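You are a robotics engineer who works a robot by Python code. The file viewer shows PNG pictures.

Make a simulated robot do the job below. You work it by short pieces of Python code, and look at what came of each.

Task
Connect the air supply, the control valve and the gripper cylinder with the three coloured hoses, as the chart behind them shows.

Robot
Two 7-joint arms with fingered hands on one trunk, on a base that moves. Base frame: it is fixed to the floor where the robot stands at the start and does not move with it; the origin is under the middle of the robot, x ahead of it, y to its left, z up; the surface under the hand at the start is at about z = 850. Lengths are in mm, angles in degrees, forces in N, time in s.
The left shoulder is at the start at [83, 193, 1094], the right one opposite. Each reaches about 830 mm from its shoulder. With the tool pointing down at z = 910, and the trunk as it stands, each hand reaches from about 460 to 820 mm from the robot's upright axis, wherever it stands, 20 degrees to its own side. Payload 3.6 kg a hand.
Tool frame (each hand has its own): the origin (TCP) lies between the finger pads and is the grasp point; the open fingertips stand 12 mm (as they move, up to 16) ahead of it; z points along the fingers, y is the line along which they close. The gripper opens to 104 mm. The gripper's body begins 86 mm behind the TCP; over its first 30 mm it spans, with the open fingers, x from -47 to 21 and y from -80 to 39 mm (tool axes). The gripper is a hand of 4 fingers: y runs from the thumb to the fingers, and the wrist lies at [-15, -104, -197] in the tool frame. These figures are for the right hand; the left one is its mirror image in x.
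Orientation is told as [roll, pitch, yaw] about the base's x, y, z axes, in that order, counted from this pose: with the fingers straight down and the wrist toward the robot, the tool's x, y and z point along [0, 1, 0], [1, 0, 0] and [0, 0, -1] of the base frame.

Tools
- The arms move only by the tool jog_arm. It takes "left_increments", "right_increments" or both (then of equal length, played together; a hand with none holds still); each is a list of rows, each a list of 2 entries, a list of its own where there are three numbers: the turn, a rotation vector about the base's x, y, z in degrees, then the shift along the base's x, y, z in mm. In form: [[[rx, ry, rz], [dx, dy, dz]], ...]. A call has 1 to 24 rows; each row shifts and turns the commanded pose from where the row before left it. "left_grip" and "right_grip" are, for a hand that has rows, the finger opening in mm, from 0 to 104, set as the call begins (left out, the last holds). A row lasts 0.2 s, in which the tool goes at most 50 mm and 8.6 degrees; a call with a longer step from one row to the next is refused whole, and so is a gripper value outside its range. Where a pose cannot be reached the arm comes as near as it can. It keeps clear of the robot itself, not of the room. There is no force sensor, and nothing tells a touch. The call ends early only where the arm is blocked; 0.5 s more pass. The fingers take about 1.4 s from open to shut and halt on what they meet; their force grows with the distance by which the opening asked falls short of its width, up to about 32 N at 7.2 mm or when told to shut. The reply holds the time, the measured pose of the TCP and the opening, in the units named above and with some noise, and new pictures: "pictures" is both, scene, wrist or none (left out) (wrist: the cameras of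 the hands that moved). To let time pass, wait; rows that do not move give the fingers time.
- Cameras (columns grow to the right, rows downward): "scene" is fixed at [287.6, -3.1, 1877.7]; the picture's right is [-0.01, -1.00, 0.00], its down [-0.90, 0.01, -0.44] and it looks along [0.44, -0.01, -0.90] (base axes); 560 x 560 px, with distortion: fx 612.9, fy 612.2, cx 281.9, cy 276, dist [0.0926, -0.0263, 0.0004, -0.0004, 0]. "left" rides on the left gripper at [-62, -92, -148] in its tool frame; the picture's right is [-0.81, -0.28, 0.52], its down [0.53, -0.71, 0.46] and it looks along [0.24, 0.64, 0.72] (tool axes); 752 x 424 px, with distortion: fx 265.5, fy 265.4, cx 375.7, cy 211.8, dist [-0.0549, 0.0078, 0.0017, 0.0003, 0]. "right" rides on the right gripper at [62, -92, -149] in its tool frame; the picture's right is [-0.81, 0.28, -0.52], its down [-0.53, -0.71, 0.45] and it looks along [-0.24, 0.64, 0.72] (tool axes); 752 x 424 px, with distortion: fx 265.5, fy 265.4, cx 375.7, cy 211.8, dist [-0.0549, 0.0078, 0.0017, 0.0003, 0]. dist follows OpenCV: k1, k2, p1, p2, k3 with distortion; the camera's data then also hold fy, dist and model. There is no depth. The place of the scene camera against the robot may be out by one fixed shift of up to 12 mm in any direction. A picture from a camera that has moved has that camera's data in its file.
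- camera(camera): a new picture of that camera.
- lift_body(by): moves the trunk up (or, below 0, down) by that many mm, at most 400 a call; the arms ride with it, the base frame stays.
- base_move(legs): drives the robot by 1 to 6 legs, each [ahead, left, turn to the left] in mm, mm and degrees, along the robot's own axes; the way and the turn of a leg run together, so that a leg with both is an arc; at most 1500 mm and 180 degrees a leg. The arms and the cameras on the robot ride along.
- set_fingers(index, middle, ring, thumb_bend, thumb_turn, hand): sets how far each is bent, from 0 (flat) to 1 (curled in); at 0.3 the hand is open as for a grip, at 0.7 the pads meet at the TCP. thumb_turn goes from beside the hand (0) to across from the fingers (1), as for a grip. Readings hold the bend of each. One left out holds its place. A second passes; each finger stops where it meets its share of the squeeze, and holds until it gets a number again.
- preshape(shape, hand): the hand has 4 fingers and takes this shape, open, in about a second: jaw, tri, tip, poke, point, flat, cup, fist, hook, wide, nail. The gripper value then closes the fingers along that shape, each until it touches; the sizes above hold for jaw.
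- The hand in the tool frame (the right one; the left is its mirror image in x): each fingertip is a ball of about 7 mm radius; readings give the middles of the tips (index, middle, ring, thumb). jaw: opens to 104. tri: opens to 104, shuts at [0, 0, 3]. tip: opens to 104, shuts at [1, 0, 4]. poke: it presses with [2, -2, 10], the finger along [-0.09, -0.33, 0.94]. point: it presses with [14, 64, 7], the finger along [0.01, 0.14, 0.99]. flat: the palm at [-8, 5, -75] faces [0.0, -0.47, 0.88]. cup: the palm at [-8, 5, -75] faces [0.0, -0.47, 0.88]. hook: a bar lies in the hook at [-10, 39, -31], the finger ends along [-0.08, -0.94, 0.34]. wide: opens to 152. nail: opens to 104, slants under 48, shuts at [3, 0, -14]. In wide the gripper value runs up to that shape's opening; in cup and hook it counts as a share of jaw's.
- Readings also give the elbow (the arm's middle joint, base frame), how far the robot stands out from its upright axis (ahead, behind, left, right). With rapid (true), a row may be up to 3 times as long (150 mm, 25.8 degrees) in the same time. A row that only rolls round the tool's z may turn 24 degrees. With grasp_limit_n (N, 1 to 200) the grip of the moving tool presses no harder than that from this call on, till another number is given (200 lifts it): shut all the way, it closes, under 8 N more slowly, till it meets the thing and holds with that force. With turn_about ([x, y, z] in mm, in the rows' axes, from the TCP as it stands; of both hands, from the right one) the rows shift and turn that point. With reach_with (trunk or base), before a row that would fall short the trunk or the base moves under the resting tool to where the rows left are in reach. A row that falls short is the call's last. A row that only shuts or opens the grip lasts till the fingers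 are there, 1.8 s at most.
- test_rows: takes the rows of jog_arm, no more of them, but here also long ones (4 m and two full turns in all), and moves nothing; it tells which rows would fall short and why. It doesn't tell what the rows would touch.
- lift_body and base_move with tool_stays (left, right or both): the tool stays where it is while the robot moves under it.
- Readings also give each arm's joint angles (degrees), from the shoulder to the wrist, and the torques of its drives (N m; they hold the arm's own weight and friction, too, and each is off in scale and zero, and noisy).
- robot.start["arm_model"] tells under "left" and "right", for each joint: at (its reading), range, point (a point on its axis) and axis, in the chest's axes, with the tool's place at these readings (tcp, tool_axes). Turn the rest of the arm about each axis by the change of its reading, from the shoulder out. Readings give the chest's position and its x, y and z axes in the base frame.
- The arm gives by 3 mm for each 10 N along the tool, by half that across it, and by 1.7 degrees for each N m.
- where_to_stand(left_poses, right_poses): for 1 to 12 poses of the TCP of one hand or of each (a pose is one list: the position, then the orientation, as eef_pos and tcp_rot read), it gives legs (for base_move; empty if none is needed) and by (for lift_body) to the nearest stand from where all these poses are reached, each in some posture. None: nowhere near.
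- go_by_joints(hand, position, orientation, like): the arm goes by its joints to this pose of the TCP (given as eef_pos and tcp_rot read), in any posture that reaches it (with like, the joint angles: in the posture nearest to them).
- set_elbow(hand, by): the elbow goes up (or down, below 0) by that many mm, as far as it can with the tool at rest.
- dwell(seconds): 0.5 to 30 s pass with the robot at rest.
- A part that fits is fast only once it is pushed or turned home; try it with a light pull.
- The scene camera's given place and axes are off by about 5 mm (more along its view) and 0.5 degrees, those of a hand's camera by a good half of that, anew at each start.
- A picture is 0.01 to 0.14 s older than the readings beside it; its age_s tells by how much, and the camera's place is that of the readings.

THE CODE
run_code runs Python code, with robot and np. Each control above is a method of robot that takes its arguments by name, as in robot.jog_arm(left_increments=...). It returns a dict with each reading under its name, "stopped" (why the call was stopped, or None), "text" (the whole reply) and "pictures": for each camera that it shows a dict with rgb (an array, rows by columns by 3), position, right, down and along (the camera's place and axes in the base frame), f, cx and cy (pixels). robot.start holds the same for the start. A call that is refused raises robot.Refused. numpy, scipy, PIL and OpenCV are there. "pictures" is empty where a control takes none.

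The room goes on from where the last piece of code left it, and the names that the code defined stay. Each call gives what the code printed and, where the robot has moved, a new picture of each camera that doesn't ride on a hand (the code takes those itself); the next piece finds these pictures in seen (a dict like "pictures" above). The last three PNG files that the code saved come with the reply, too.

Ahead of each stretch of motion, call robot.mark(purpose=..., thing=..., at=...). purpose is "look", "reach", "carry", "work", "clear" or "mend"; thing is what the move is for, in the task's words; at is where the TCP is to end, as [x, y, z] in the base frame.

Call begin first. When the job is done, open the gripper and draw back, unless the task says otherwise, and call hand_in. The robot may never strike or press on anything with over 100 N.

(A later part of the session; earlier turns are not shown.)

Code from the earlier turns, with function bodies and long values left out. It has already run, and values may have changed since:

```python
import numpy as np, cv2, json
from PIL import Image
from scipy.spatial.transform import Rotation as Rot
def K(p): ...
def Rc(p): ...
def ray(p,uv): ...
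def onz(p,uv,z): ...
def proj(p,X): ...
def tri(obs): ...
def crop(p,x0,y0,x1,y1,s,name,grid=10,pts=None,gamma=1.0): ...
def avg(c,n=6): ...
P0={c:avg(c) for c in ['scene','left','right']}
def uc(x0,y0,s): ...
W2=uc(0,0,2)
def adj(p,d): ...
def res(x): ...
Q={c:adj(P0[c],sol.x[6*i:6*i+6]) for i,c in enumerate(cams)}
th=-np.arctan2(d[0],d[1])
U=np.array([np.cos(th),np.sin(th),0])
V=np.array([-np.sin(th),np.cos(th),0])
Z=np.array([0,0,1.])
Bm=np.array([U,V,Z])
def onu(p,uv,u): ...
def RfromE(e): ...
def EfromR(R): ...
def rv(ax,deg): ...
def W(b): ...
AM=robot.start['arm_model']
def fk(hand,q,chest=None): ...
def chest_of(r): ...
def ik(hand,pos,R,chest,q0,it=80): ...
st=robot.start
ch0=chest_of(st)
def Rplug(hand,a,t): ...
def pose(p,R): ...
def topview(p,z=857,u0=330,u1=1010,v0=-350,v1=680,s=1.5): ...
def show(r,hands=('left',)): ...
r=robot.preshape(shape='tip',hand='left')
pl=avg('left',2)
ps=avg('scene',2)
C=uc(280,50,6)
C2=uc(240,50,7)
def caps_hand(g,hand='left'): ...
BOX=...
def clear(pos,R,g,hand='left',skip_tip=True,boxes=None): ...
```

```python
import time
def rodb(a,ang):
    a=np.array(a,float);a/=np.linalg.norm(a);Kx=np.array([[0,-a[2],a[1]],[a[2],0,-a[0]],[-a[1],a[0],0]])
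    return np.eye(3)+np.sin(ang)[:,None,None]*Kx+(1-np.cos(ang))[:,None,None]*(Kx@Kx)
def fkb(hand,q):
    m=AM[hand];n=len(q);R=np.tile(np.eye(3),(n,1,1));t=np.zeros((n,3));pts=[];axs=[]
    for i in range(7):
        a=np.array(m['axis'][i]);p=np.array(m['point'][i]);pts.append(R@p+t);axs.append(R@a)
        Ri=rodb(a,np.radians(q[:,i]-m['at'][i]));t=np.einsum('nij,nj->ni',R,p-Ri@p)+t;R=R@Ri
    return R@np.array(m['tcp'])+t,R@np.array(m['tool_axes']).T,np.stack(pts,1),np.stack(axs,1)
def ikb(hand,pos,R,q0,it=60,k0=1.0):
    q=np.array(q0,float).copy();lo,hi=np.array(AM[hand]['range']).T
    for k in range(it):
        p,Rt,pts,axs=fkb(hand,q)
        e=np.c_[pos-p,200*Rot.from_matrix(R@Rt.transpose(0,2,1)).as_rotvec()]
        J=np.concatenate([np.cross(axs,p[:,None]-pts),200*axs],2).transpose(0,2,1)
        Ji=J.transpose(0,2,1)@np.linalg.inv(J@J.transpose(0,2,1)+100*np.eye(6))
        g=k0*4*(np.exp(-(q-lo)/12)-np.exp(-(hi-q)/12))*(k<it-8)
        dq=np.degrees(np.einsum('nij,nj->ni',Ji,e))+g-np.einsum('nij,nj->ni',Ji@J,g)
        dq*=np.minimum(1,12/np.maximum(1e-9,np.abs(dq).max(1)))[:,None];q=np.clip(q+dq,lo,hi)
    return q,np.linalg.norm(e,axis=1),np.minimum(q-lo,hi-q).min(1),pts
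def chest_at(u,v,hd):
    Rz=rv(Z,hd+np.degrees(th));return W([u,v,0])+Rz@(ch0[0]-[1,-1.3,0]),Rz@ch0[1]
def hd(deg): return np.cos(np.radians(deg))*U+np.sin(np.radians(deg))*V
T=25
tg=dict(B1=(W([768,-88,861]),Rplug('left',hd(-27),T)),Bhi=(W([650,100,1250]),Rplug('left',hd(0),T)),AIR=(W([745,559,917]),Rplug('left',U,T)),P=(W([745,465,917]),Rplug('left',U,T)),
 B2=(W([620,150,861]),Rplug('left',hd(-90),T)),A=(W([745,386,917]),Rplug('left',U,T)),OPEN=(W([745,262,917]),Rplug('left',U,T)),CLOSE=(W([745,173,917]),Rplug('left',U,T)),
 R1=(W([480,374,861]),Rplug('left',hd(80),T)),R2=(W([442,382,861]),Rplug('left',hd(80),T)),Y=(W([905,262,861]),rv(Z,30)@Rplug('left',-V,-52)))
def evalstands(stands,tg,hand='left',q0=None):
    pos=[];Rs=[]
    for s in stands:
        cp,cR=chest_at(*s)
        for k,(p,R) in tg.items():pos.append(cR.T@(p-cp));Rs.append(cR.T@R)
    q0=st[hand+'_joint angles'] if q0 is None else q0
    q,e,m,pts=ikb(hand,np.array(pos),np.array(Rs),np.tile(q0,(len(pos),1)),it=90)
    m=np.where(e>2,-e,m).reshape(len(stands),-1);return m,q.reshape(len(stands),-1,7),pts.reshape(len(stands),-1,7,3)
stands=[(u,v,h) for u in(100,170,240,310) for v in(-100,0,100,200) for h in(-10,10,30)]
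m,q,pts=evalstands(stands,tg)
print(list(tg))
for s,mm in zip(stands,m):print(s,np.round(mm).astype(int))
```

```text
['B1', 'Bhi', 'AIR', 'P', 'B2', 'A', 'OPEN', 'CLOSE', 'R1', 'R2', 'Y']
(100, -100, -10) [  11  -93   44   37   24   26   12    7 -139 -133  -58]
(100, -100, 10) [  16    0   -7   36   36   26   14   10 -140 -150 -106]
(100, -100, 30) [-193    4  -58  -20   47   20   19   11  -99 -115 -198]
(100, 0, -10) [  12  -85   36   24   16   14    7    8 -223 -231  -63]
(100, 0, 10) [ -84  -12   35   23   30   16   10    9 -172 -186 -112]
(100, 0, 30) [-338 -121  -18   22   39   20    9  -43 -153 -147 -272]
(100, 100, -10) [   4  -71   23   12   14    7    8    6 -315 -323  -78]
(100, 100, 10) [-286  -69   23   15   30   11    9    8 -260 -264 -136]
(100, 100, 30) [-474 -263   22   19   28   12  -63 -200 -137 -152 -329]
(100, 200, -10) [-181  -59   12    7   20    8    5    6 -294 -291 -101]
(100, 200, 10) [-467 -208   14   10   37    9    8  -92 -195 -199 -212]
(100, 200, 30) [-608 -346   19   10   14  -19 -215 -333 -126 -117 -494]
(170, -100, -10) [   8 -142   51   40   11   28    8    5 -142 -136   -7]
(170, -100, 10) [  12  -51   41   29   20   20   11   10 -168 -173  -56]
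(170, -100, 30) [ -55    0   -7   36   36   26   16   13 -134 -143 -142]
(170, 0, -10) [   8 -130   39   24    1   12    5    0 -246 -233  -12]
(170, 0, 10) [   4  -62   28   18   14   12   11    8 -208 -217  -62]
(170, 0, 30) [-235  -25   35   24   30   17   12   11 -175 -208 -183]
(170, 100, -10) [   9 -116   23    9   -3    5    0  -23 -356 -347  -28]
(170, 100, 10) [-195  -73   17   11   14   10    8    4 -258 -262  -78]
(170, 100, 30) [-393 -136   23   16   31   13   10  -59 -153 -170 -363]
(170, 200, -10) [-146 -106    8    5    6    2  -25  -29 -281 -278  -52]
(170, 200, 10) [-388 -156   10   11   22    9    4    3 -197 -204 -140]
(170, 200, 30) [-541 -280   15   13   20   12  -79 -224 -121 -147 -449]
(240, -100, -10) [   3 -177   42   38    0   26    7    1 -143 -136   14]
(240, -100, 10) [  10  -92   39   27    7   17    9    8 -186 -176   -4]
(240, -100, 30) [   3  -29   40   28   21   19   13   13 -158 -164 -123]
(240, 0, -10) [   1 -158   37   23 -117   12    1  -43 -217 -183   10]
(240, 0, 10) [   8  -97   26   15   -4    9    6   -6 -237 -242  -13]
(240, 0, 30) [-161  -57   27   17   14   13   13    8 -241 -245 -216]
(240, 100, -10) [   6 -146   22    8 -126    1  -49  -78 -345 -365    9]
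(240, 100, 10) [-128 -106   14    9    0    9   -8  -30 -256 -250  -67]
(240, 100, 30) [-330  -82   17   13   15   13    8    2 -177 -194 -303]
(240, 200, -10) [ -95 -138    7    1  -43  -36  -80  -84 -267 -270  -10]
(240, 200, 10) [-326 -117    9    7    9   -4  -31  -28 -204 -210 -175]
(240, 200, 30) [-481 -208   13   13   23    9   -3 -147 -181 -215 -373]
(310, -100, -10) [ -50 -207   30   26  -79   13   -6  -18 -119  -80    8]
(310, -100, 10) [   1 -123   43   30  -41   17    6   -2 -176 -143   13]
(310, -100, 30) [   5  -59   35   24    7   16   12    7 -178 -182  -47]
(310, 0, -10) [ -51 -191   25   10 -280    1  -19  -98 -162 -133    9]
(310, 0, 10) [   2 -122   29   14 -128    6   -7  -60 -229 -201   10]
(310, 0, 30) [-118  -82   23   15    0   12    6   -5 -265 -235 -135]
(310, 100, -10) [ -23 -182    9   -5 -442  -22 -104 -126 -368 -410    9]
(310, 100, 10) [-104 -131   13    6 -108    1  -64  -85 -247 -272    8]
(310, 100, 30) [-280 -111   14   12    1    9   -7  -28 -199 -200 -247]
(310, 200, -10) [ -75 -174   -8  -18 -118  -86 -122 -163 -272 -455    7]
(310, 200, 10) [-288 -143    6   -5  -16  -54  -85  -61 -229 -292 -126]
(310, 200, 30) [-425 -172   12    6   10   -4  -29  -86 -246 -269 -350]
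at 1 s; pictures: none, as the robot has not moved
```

```python
i=stands.index((170,0,10))
for k,qq,mm,pt in zip(tg,q[i],m[i],pts[i]): 
    cp,cR=chest_at(*stands[i]);print(k,qq,round(mm),Bm@(cR@pt[3]+cp))
rng=np.random.default_rng(0);lo,hi=np.array(AM['left']['range']).T
for s in[(0,0,15),(100,-100,10),(170,0,10),(170,-100,10)]:
  for dz in(0,150):
    cp,cR=chest_at(*s);cp=cp+[0,0,dz];p,R=tg['R1']
    n=60;qq,e,mm,pt=ikb('left',np.tile(cR.T@(p-cp),(n,1)),np.tile(cR.T@R,(n,1,1)),rng.uniform(lo,hi,(n,7)),it=100)
    mm=np.where(e>2,-e,mm);o=np.argsort(-mm)[:2]
    for j in o:print(s,dz,qq[j],round(mm[j]),Bm@(cR@pt[j,3]+cp))
tgr=dict(A=(W([745,386,917]),Rplug('right',U,T)),CLOSE=(W([745,173,917]),Rplug('right',U,T)),R1=(W([480,374,861]),Rplug('right',hd(80),T)),R2=(W([442,382,861]),Rplug('right',hd(80),T)))
sr=[(u,v,h) for u in(50,100,170) for v in(250,350,450,550) for h in(-30,-10,10)]
mr,qr,ptr=evalstands(sr,tgr,'right')
for s,mm in zip(sr,mr):print(s,np.round(mm).astype(int))
```

```text
B1 [ 112.2  -18.8  -88.6   63.1   36.1 -100.4  139.3] 4 [ 516.9  127.5 1040.8]
Bhi [ 170.     4.4  -97.1   75.   100.1 -115.   145.3] -62 [ 431.7  237.8 1320.5]
AIR [ 99.3  54.  -53.3  80.   32.6 -87.  103.9] 28 [ 365.6  473.3 1028.5]
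P [103.4  51.1 -62.5  92.5  34.  -97.4 117.7] 18 [ 383.4  464.1 1034. ]
B2 [ 76.   51.1 -48.3 130.1  50.7 -69.   64. ] 14 [335.2 458.  951.3]
A [ 111.9   46.   -75.5   98.3   39.3 -103.4  131. ] 12 [ 412.9  447.  1055.4]
OPEN [ 129.2   30.6  -99.    99.5   55.8 -104.4  153.9] 11 [ 472.4  385.7 1120.1]
CLOSE [ 133.8   16.  -104.4   94.3   64.8 -104.7  163.6] 8 [ 506.8  315.3 1144.2]
R1 [ 164.5   33.7 -147.   122.8  113.5  -86.6  172. ] -208 [ 402.2  405.3 1248.8]
R2 [ 162.    48.7 -147.   130.4  106.7  -96.8  172. ] -217 [ 359.4  460.1 1207.8]
Y [114.  -15.8 -92.2   8.6  26.4 -78.8  34.2] -62 [ 526.3  175.2 1046.9]
(0, 0, 15) 0 [ 135.6   14.2 -129.9   63.1  -71.8  106.9   22.1] 8 [ 310.   339.8 1142.7]
(0, 0, 15) 0 [ 135.4   14.3 -129.5   63.1  -72.1  107.1   22.1] 8 [ 309.9  340.3 1142.1]
(0, 0, 15) 150 [ 112.3    9.3 -121.2   44.   -87.5  101.    19.1] 14 [ 316.5  311.8 1170.9]
(0, 0, 15) 150 [ 111.9    9.5 -120.    44.   -88.7  101.5   19.1] 14 [ 315.8  312.6 1169.4]
(100, -100, 10) 0 [-30.6 135.6  38.5  94.6 -80.2 100.7  26.5] 11 [ 330.1  345.4 1178.2]
(100, -100, 10) 0 [-30.6 135.6  38.5  94.6 -80.2 100.7  26.5] 11 [ 330.2  345.3 1178.2]
(100, -100, 10) 150 [ 117.4   44.2 -122.6   81.4   83.6  -96.4 -151.4] 19 [ 347.7  343.  1204.8]
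(100, -100, 10) 150 [ 116.7   44.5 -121.3   81.4  -97.2   97.    28.5] 18 [ 346.2  343.9 1202.3]
(170, 0, 10) 0 [-29.  136.3  42.4 118.5 -73.2  99.6  50.6] 11 [ 400.7  441.7 1187.1]
(170, 0, 10) 0 [ -28.6  136.5   41.9  118.5  107.   -99.2 -129.5] 10 [ 401.1  440.7 1188.6]
(170, 0, 10) 150 [ 118.5   43.3 -125.4  105.4   87.3  -96.2 -126.9] 19 [ 421.3  440.5 1207.9]
(170, 0, 10) 150 [ 117.7   43.7 -124.2  105.4  -93.2   97.    53.1] 18 [ 419.3  441.7 1205. ]
(170, -100, 10) 0 [-19.8 128.4  28.1 111.6 -81.6  97.7  33.2] 17 [ 352.8  368.2 1196.9]
(170, -100, 10) 0 [ -18.7  129.7   26.1  111.6   99.3  -96.1 -147.1] 17 [ 355.5  364.4 1202.8]
(170, -100, 10) 150 [ 116.1   55.8 -121.1   98.7 -102.3   98.1   36.4] 17 [ 365.3  378.7 1205.2]
(170, -100, 10) 150 [ 113.5   56.6 -117.4   98.7 -103.8   99.9   36. ] 15 [ 360.6  380.1 1198.6]
(50, 250, -30) [-519 -305    5    4]
(50, 250, -10) [-346    4   22   21]
(50, 250, 10) [-59  12  13   9]
(50, 350, -30) [-432 -220   21   20]
(50, 350, -10) [-219   19   14    8]
(50, 350, 10) [ 11  13  -6 -47]
(50, 450, -30) [-332  -58   22   14]
(50, 450, -10) [-17  23   7  -4]
(50, 450, 10) [  12   14  -63 -132]
(50, 550, -30) [-143  -19   22   14]
(50, 550, -10) [ 19  29   7 -10]
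(50, 550, 10) [  13   21  -44 -121]
(100, 250, -30) [-465 -190    5    2]
(100, 250, -10) [-310   13   20   16]
(100, 250, 10) [ 0 14  6  4]
(100, 350, -30) [-340  -30   19   13]
(100, 350, -10) [-110   15    5    0]
(100, 350, 10) [  12   12  -70 -104]
(100, 450, -30) [-208   12   12    4]
(100, 450, -10) [ 13  17 -25 -83]
(100, 450, 10) [  14   10 -165 -326]
(100, 550, -30) [-54  21  11   3]
(100, 550, -10) [ 15  22 -27 -97]
(100, 550, 10) [  13   16 -138 -233]
(170, 250, -30) [-377  -50    2  -15]
(170, 250, -10) [-196   16   11    6]
(170, 250, 10) [ 9 14  0 -3]
(170, 350, -30) [-234   12    6    1]
(170, 350, -10) [  1  16 -43 -70]
(170, 350, 10) [  14   11 -146 -155]
(170, 450, -30) [-72  19 -20 -77]
(170, 450, -10) [  15   15 -144 -216]
(170, 450, 10) [  14    7 -440 -429]
(170, 550, -30) [ 10  24 -23 -88]
(170, 550, -10) [  16   16 -165 -324]
(170, 550, 10) [  12   11 -273 -268]
at 1 s; pictures: none, as the robot has not moved
```

```python
for uv in[(915,590),(850,775),(826,846)]:print(Bm@onz(Q['right'],W2(*uv),850))
def Rcar(pitch,h=0): 
    a=hd(h)*np.cos(np.radians(pitch))+Z*np.sin(np.radians(pitch));return Rplug('left',a,T)
tg2=dict(B1=tg['B1'],Bhi=(W([700,-70,1410]),Rcar(70,-27)),Bhi2=(W([690,170,1410]),Rcar(70,-27)),Bmid=(W([690,380,1150]),Rcar(30,-10)),AIR=tg['AIR'],P=tg['P'],B2=(W([700,200,861]),Rplug('left',hd(-90),T)),B=(W([745,346,917]),Rplug('left',U,T)),OPEN=tg['OPEN'],Y=tg['Y'],
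 Yout=(W([900,60,930]),tg['Y'][1]),Yhi=(W([880,60,1350]),tg['Y'][1]),Y1=(W([700,-60,861]),Rplug('left',hd(-30),T)))
stands=[(u,v,h) for u in(220,250,280) for v in(-110,-70) for h in(-5,0,5,10)]
m,q,pts=evalstands(stands,tg2)
print(list(tg2))
for s,mm in zip(stands,m):print(s,np.round(mm).astype(int))
```

```text
[ 903.  -421.8  850. ]
[ 663.8 -423.1  850. ]
[ 599.  -425.1  850. ]
['B1', 'Bhi', 'Bhi2', 'Bmid', 'AIR', 'P', 'B2', 'B', 'OPEN', 'Y', 'Yout', 'Yhi', 'Y1']
(220, -110, -5) [  8  -4  17  20  51  40  26  20   7  22  11 -73   2]
(220, -110, 0) [  9   0  18  21  46  34  28  16   7  27  -9 -85   4]
(220, -110, 5) [ 10   1  20  23  42  30  30  15   8  -6 -23 -96   6]
(220, -110, 10) [  10    2   21   25   40   28   33   15    9  -19  -35 -110    8]
(220, -70, -5) [  7  -7  13  14  47  34  20  13   4  19  -6 -83   0]
(220, -70, 0) [  9  -4  14  16  41  28  23  11   6  24 -19 -95   2]
(220, -70, 5) [   9    0   16   17   37   25   25   11    8   -8  -45 -107    4]
(220, -70, 10) [  10    1   17   20   35   23   29   11    9  -21  -70 -133    7]
(250, -110, -5) [  4  -7  15  17  49  39  21  22   6  15   8 -56 -20]
(250, -110, 0) [  6  -5  17  17  49  37  22  17   6  18   8 -67  -5]
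(250, -110, 5) [  8  -3  18  19  43  32  25  14   7  22   3 -79   1]
(250, -110, 10) [  9   0  19  20  40  28  27  14   8  23 -72 -93   4]
(250, -70, -5) [  2 -14  10  11  47  33  15  14   2  13   6 -65 -30]
(250, -70, 0) [  5  -7  12  12  44  31  17  10   5  15   8 -78 -15]
(250, -70, 5) [  8  -5  14  13  39  26  19  10   7  19 -54 -90   0]
(250, -70, 10) [   9   -3   15   15   35   23   22   10    9   19 -115 -119    2]
(280, -110, -5) [ -2 -35  12  14  43  34  16  16   6  12   9 -36 -55]
(280, -110, 0) [  1 -12  15  14  51  35  17  18   4  13   8 -49 -38]
(280, -110, 5) [  4  -5  17  15  46  34  19  14   6  15   7 -62 -20]
(280, -110, 10) [  7  -3  18  16  41  29  22  13   7  18   6 -77  -3]
(280, -70, -5) [ -8 -45   7   7  41  27  10  12   1  10   7 -46 -64]
(280, -70, 0) [  0 -25  10   8  46  29  12  11   3  11   6 -58 -47]
(280, -70, 5) [  3 -12  12   9  42  28  14   9   6  13   6 -72 -29]
(280, -70, 10) [   6   -6   14   11   37   24   17    9    8   16  -55 -105  -11]
at 1 s; pictures: none, as the robot has not moved
```

```python
LAST={'r':r}
def cur(h,r=None):
    r=r or LAST['r'];return np.array(r[h+'_eef_pos'],float),RfromE(r[h+'_tcp_rot'])
from scipy.spatial.transform import Slerp
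def mkrows(p0,Rs0,way,vmax=45,wmax=8,n=None,ease=True):
    ps=[np.array(p0,float)]+[np.array(w[0],float) for w in way];Rs=[Rs0]+[w[1] for w in way]
    rr=Rot.from_matrix(np.array(Rs))
    c=[max(np.linalg.norm(ps[i+1]-ps[i])/vmax,np.degrees((rr[i+1]*rr[i].inv()).magnitude())/wmax,1e-6) for i in range(len(way))]
    s=np.r_[0,np.cumsum(c)];tot=s[-1]
    if n is None:n=int(np.ceil(tot+(1 if ease and tot>1.5 else 0)))
    w=np.ones(n)
    if ease and n>=3:w[0]=w[-1]=.5
    t=np.minimum(np.r_[0,np.cumsum(w)]/w.sum()*tot,tot)
    P_=np.array([np.interp(t,s,np.array(ps)[:,k]) for k in range(3)]).T;R_s=Slerp(s,rr)(t)
    return [[[float(x) for x in (R_s[i+1]*R_s[i].inv()).as_rotvec(degrees=True)],[float(x) for x in P_[i+1]-P_[i]]] for i in range(n)]
def jog(**kw):
    r=robot.jog_arm(**kw);LAST['r']=r;show(r,[h for h in('left','right') if h+'_increments' in kw]);return r
def go(h,way,grip=None,test=False,**kw):
    ex={k:kw.pop(k) for k in list(kw) if k in('grasp_limit_n','pictures','reach_with')}
    rows=mkrows(*cur(h),way,**kw);a={h+'_increments':rows}
    if test:print(len(rows),robot.test_rows(**a)['text']);return
    if grip is not None:a[h+'_grip']=grip
    return jog(**a,**ex)
CAM={}
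for h in['left','right']:
    p,R=cur(h,st);CAM[h]=(R.T@(P0[h]['position']-p),R.T@Rc(P0[h]))
def camat(h,p,R):
    q=dict(P0[h]);q['position']=p+R@CAM[h][0];q['right'],q['down'],q['along']=(R@CAM[h][1]).T;return q
S1=(230,-90,0);Rz1=rv(Z,np.degrees(th));o1=W([230,-90,0]);o0=np.array([1,-1.3,0])
back=lambda p,R:(Rz1.T@(p-o1)+o0,Rz1.T@R)
aB1=hd(-29);hovL=(W([768,-88,861])+Z*110-aB1*25,Rplug('left',aB1,T))
parkR=(W([720,-400,1150]),rv(hd(130),-15)@RfromE([0,0,40+np.degrees(th)]))
qc=camat('right',*parkR);print(Bm@qc['position'])
for n,b in dict(B1=[768,-88,857],Y=[905,262,857],ent=[900,150,1000],CLOSE=[765,173,917],AIR=[765,559,917],hang=[700,-50,1100],lay=[700,200,857]).items():print(n,proj(qc,W(b)))
rl=mkrows(*cur('left'),[back(*hovL)]);rr_=mkrows(*cur('right'),[back(*parkR)],n=len(rl))
print(len(rl),back(*hovL)[0],back(*parkR)[0]);print(robot.test_rows(left_increments=rl,right_increments=rr_)['text'])
```

```text
[ 580.8 -436.8 1268.8]
B1 [211.1 195.5]
Y [226.6  97. ]
ent [257.3  72.8]
CLOSE [179.5  83.9]
AIR [145.4   1.3]
hang [189.9  46. ]
lay [135.7  94.2]
10 [517.1  12.8 971. ] [ 491.  -311.3 1150. ]
right hand would fall short: row 8, 9, 10 (row 8: joint 7 at its end (1 is at the shoulder); short by 7.0 mm and 5.0 degrees; another posture of the arm reaches the last pose; with reach_with the robot looks for a place from which the rows are in reach)
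left fingertips at the last pose, as now bent (base frame): [[547.0, 63.0, 967.0], [492.0, 23.0, 1005.0], [474.0, 28.0, 1005.0], [489.0, -39.0, 968.0]]
right fingertips at the last pose, as now bent (base frame): [[531.0, -271.0, 1162.0], [543.0, -283.0, 1162.0], [553.0, -297.0, 1166.0], [448.0, -348.0, 1133.0]]
at 1 s; pictures: scene
```

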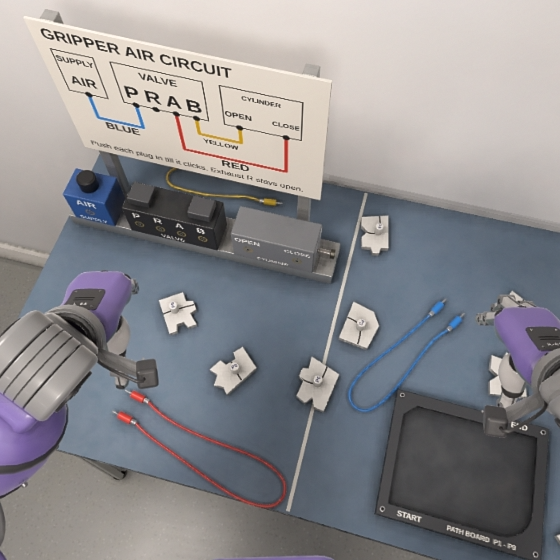

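```python
parkR=(W([730,-430,1150]),rv(hd(112),-18)@RfromE([0,0,22+np.degrees(th)]))
qc=camat('right',*parkR);print(Bm@qc['position'])
for n,b in dict(B1=[768,-88,857],Y=[905,262,857],CLOSE=[765,173,917],hang=[700,-50,1100],lay=[700,200,857]).items():print(n,proj(qc,W(b)))
rr_=mkrows(*cur('right'),[back(*parkR)],n=len(rl))
t=robot.test_rows(left_increments=rl,right_increments=rr_)['text'];print(t)
VIEWS=[]
def snap(c,tag,n=4):
    rs=[robot.camera(camera=c) for i in range(n)];ps=[x['pictures'][c] for x in rs]
    p=dict(ps[0]);p['rgb']=np.mean([x['rgb'].astype(float) for x in ps],0).round().astype(np.uint8)
    for k in ['position','right','down','along']:p[k]=np.mean([x[k] for x in ps],0)
    p['tag']=tag;p['cam']=c;p['r']=LAST['r'];VIEWS.append(p);return p
def big(p,name,s=2,gamma=.85): crop(p,0,0,p['rgb'].shape[1],p['rgb'].shape[0],s,name,50,gamma=gamma)
if 'fall short' not in t:
    robot.mark(purpose='reach',thing='blue hose plug',at=[718,-286,861])
    r=jog(left_increments=rl,right_increments=rr_,left_grip=30)
    v1=snap('left','v1');big(v1,'a.png');v1r=snap('right','v1r');big(v1r,'b.png');v1s=snap('scene','v1s')
    print(robot.camera(camera='left').keys())
```

```text
[ 580.7 -424.2 1261.8]
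B1 [118.2 196.3]
Y [103.8  71.1]
CLOSE [27.1 58.5]
hang [28.3  2.4]
lay [-47.   76.5]
every row is in reach
left fingertips at the last pose, as now bent (base frame): [[547.0, 63.0, 967.0], [492.0, 23.0, 1005.0], [474.0, 28.0, 1005.0], [489.0, -39.0, 968.0]]
right fingertips at the last pose, as now bent (base frame): [[551.0, -315.0, 1165.0], [559.0, -331.0, 1165.0], [564.0, -347.0, 1168.0], [450.0, -363.0, 1130.0]]
t 3.5 stopped None base [1.0, -1.3, 0.0] chest [66.7, -0.5, 1105.0]
left pos [517.0, 12.8, 968.9] bench [495.5 148.1 968.9] rot [-25.0, 0.1, 61.2] gap 26.0 bend [0.58, 0.93, 0.95, 0.6, 1.0]
  tips [[-0.2, 22.2, 3.8], [8.7, -4.0, -46.8], [25.0, -7.1, -55.9], [1.4, -21.5, 3.2]] 
  q [141.1, 16.7, -99.1, 113.9, 69.4, -105.9, 162.4] tau [14.89, 1.45, 7.03, -1.53, -0.62, -0.27, 0.01] elbow [ 296.7  344.4 1184.7]
right pos [500.9, -341.8, 1150.9] bench [ 573.1 -198.3 1150.9] rot [0.1, -17.7, 21.3] gap 103.6 bend [0.3, 0.3, 0.3, 0.3, 0.97]
  tips [[6.6, 58.2, 3.9], [-11.3, 58.8, 4.1], [-27.4, 58.9, -0.1], [-0.5, -59.1, 1.4]] 
  q [102.9, 73.7, -21.4, 105.4, -89.7, 84.6, -172.7] tau [9.91, 3.6, 4.59, -0.55, -0.2, -0.74, 0.06] elbow [ 307.7 -425.4 1084.6]
dict_keys(['stopped', 'text', 'taken', 'pictures'])
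at 4 s; pictures: scene, a.png, b.png
```

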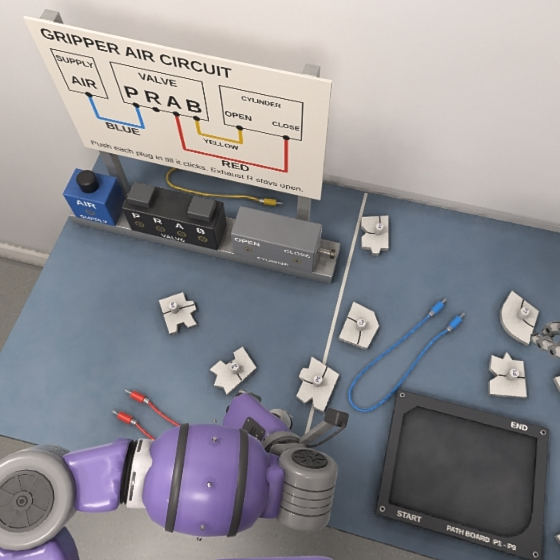

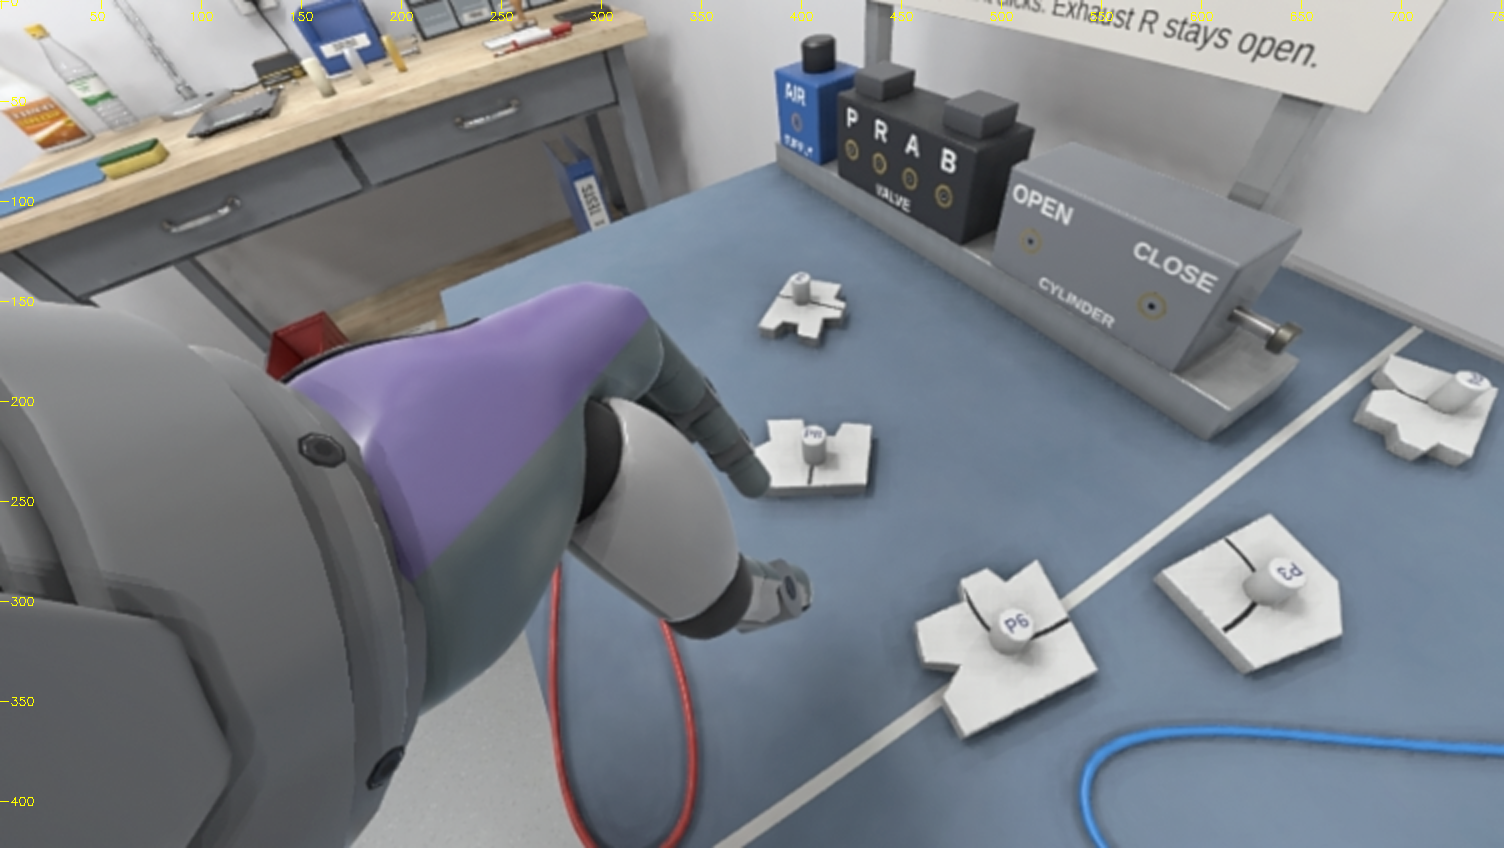

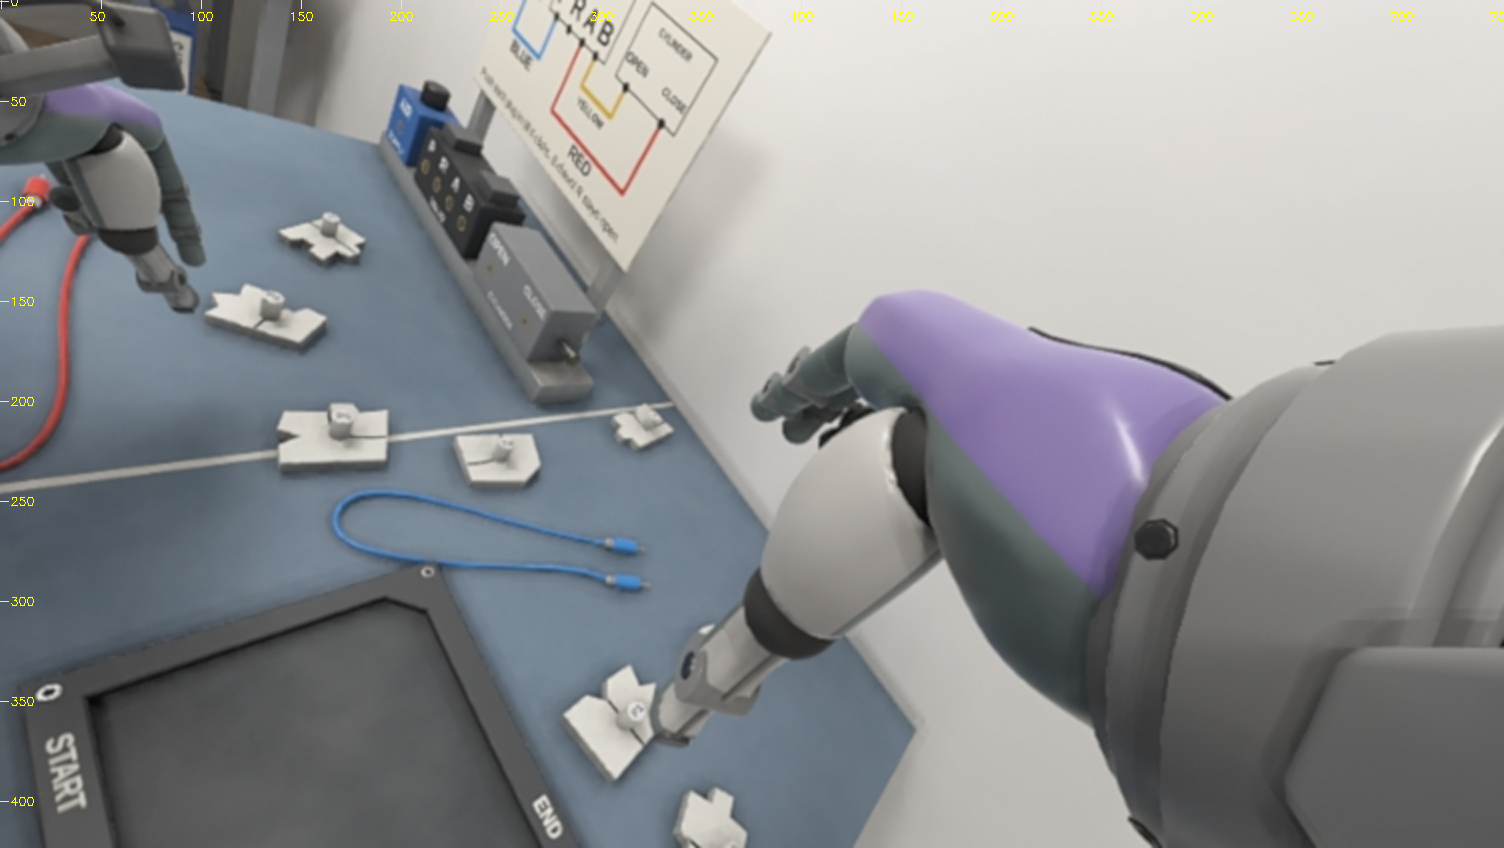

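```python
def leg_to(u,v,h):
    x,y,hh=LAST['r']['robot x, y, heading'];tgt=W([u,v,0])[:2]-[x,y];phi=h+np.degrees(th)-hh
    a=np.radians(hh+phi/2);d=np.array([[np.cos(a),np.sin(a)],[-np.sin(a),np.cos(a)]])@tgt/np.sinc(np.radians(phi)/2/np.pi)
    return [float(d[0]),float(d[1]),float(phi)]
crop(v1,385,40,505,125,12,'a.png',10)
crop(v1,500,95,620,185,12,'b.png',10)
lg=leg_to(230,-90,0);print(lg)
robot.mark(purpose='reach',thing='blue hose plug',at=[718,-286,861])
r=robot.base_move(legs=[lg]);LAST['r']=r;show(r,('left','right'));print(Bm@np.r_[r['robot x, y, heading'][:2],0],r['stands out'])
v2=snap('left','v2');v2r=snap('right','v2r');v2s=snap('scene','v2s');print(v2s['position'],v2s['along'])
big(v2,'c.png')
```

```text
[215.5253435206564, -118.85920773491202, -15.220046899951663]
t 5.7 stopped None base [199.2, -143.1, -14.9] chest [262.1, -163.3, 1104.2]
left pos [700.7, -268.0, 968.5] bench [746.5 -74.6 968.5] rot [-24.9, 0.1, 46.0] gap 26.0 bend [0.58, 0.93, 0.95, 0.6, 1.0]
  tips [[-0.2, 22.2, 3.8], [8.7, -4.0, -46.8], [25.0, -7.1, -55.9], [1.4, -21.5, 3.2]] 
  q [141.1, 16.8, -99.1, 113.9, 69.4, -105.9, 162.2] tau [14.87, 1.51, 7.12, -1.68, -0.66, -0.26, 0.07] elbow [ 604.6  167.6 1185.5]
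right pos [590.4, -606.0, 1150.9] bench [ 728.8 -429.7 1150.9] rot [0.2, -17.8, 6.1] gap 103.6 bend [0.3, 0.3, 0.3, 0.3, 0.97]
  tips [[6.6, 58.2, 3.9], [-11.3, 58.8, 4.1], [-27.4, 58.9, -0.1], [-0.5, -59.1, 1.4]] 
  q [102.9, 73.6, -21.5, 105.4, -89.7, 84.6, -172.6] tau [9.58, 4.31, 5.39, -0.11, -0.13, -0.84, -0.05] elbow [ 416.7 -578.6 1088.3]
[229.8 -85.8   0. ] [573.0, 279.0, 313.0, 559.0]
[ 287.6   -3.1 1877.7] [ 0.4 -0.  -0.9]
at 6 s; pictures: scene, a.png, b.png, c.png
```

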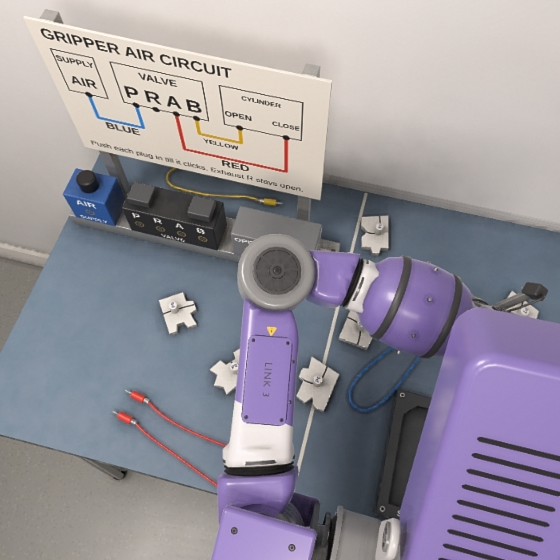

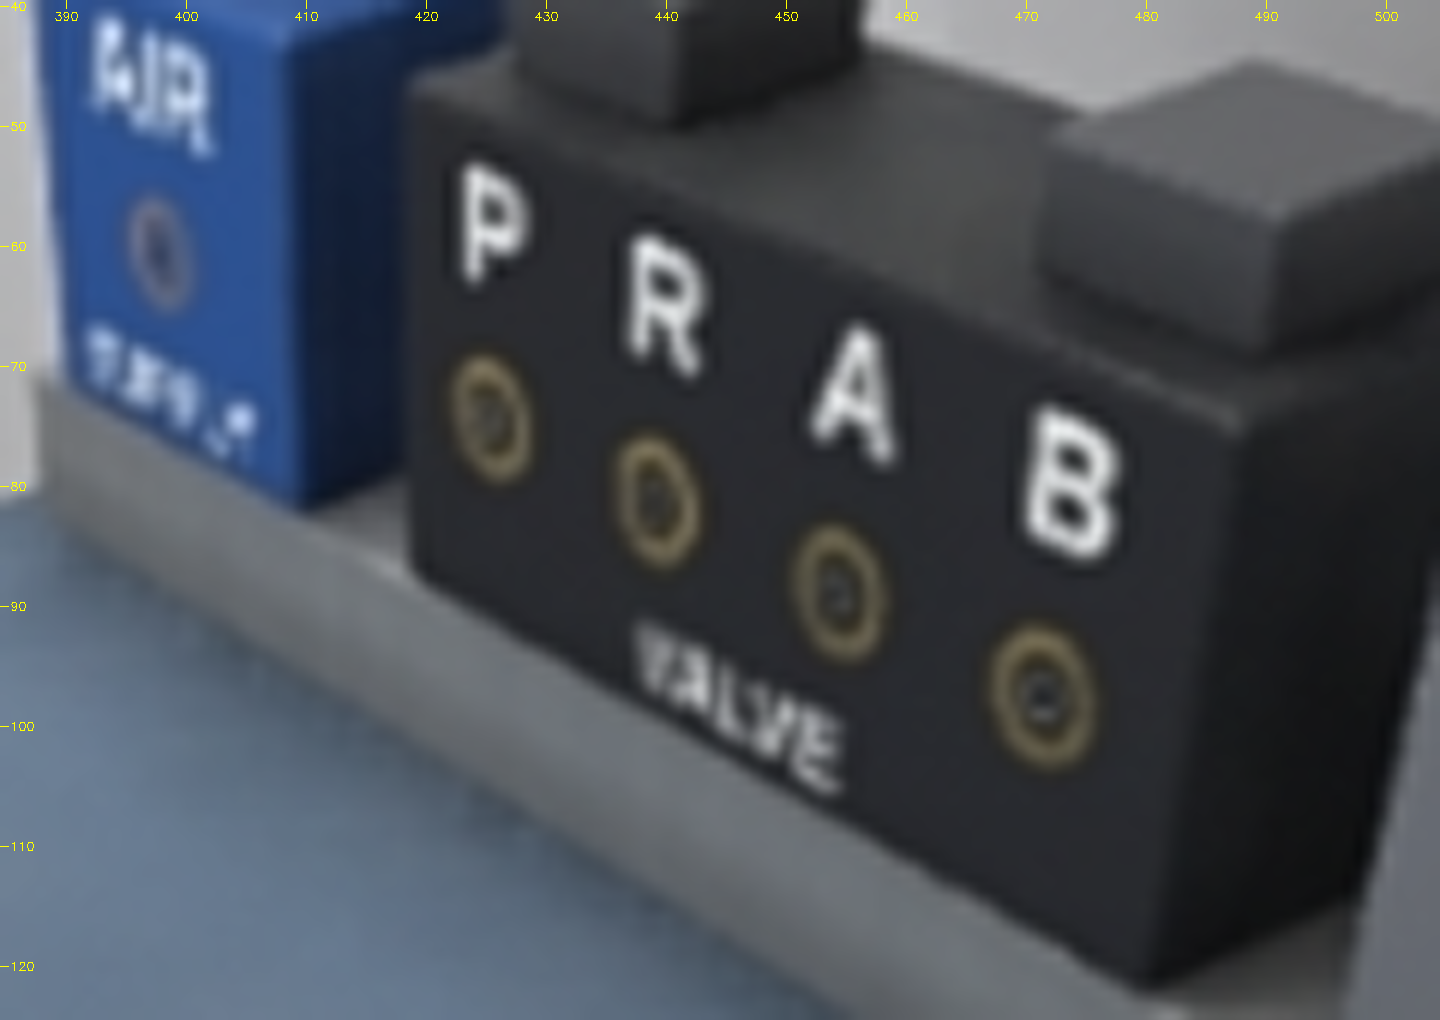

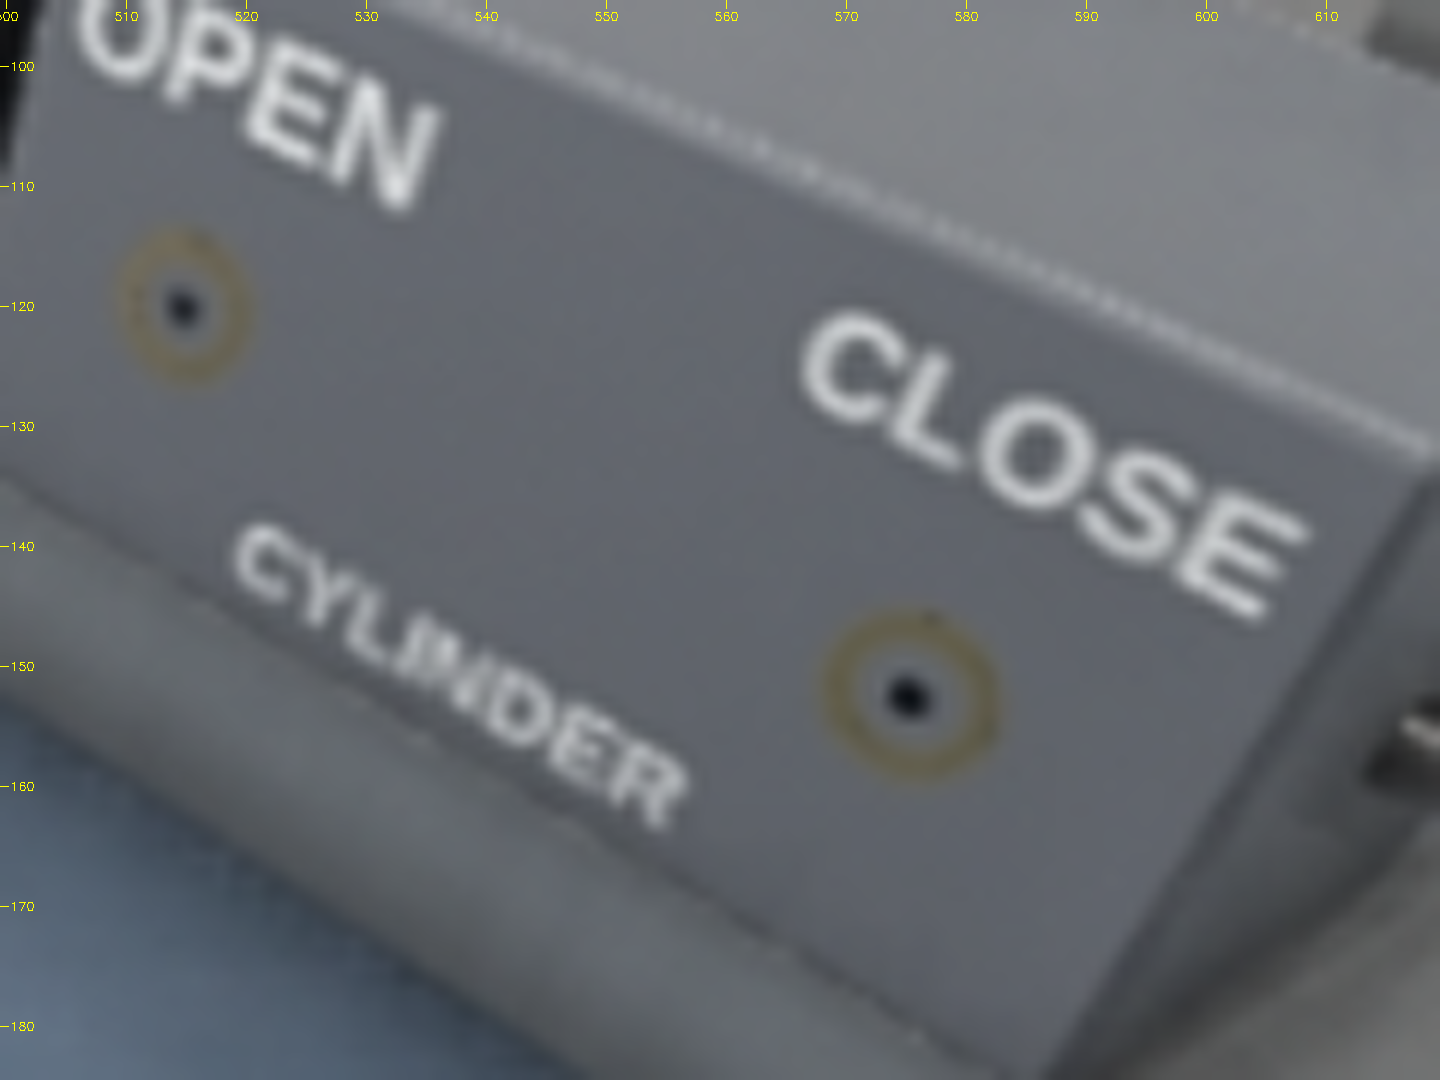

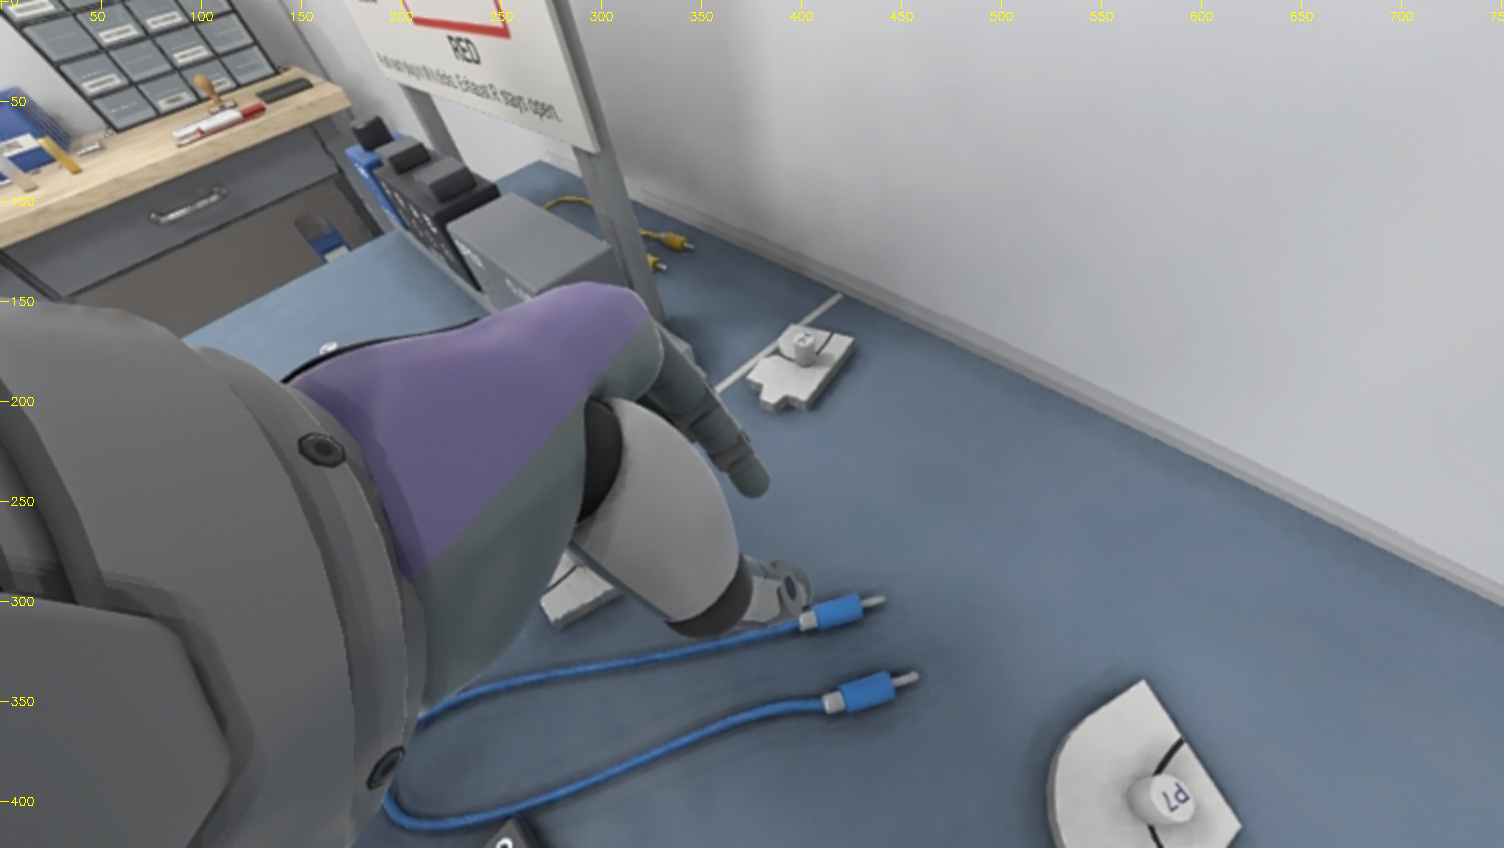

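```python
crop(v2,385,280,475,370,14,'a.png',10)
big(v2r,'b.png')
crop(v2,260,60,440,215,8,'c.png',10,gamma=.7)
```

```text
at 6 s; pictures: a.png, b.png, c.png
```

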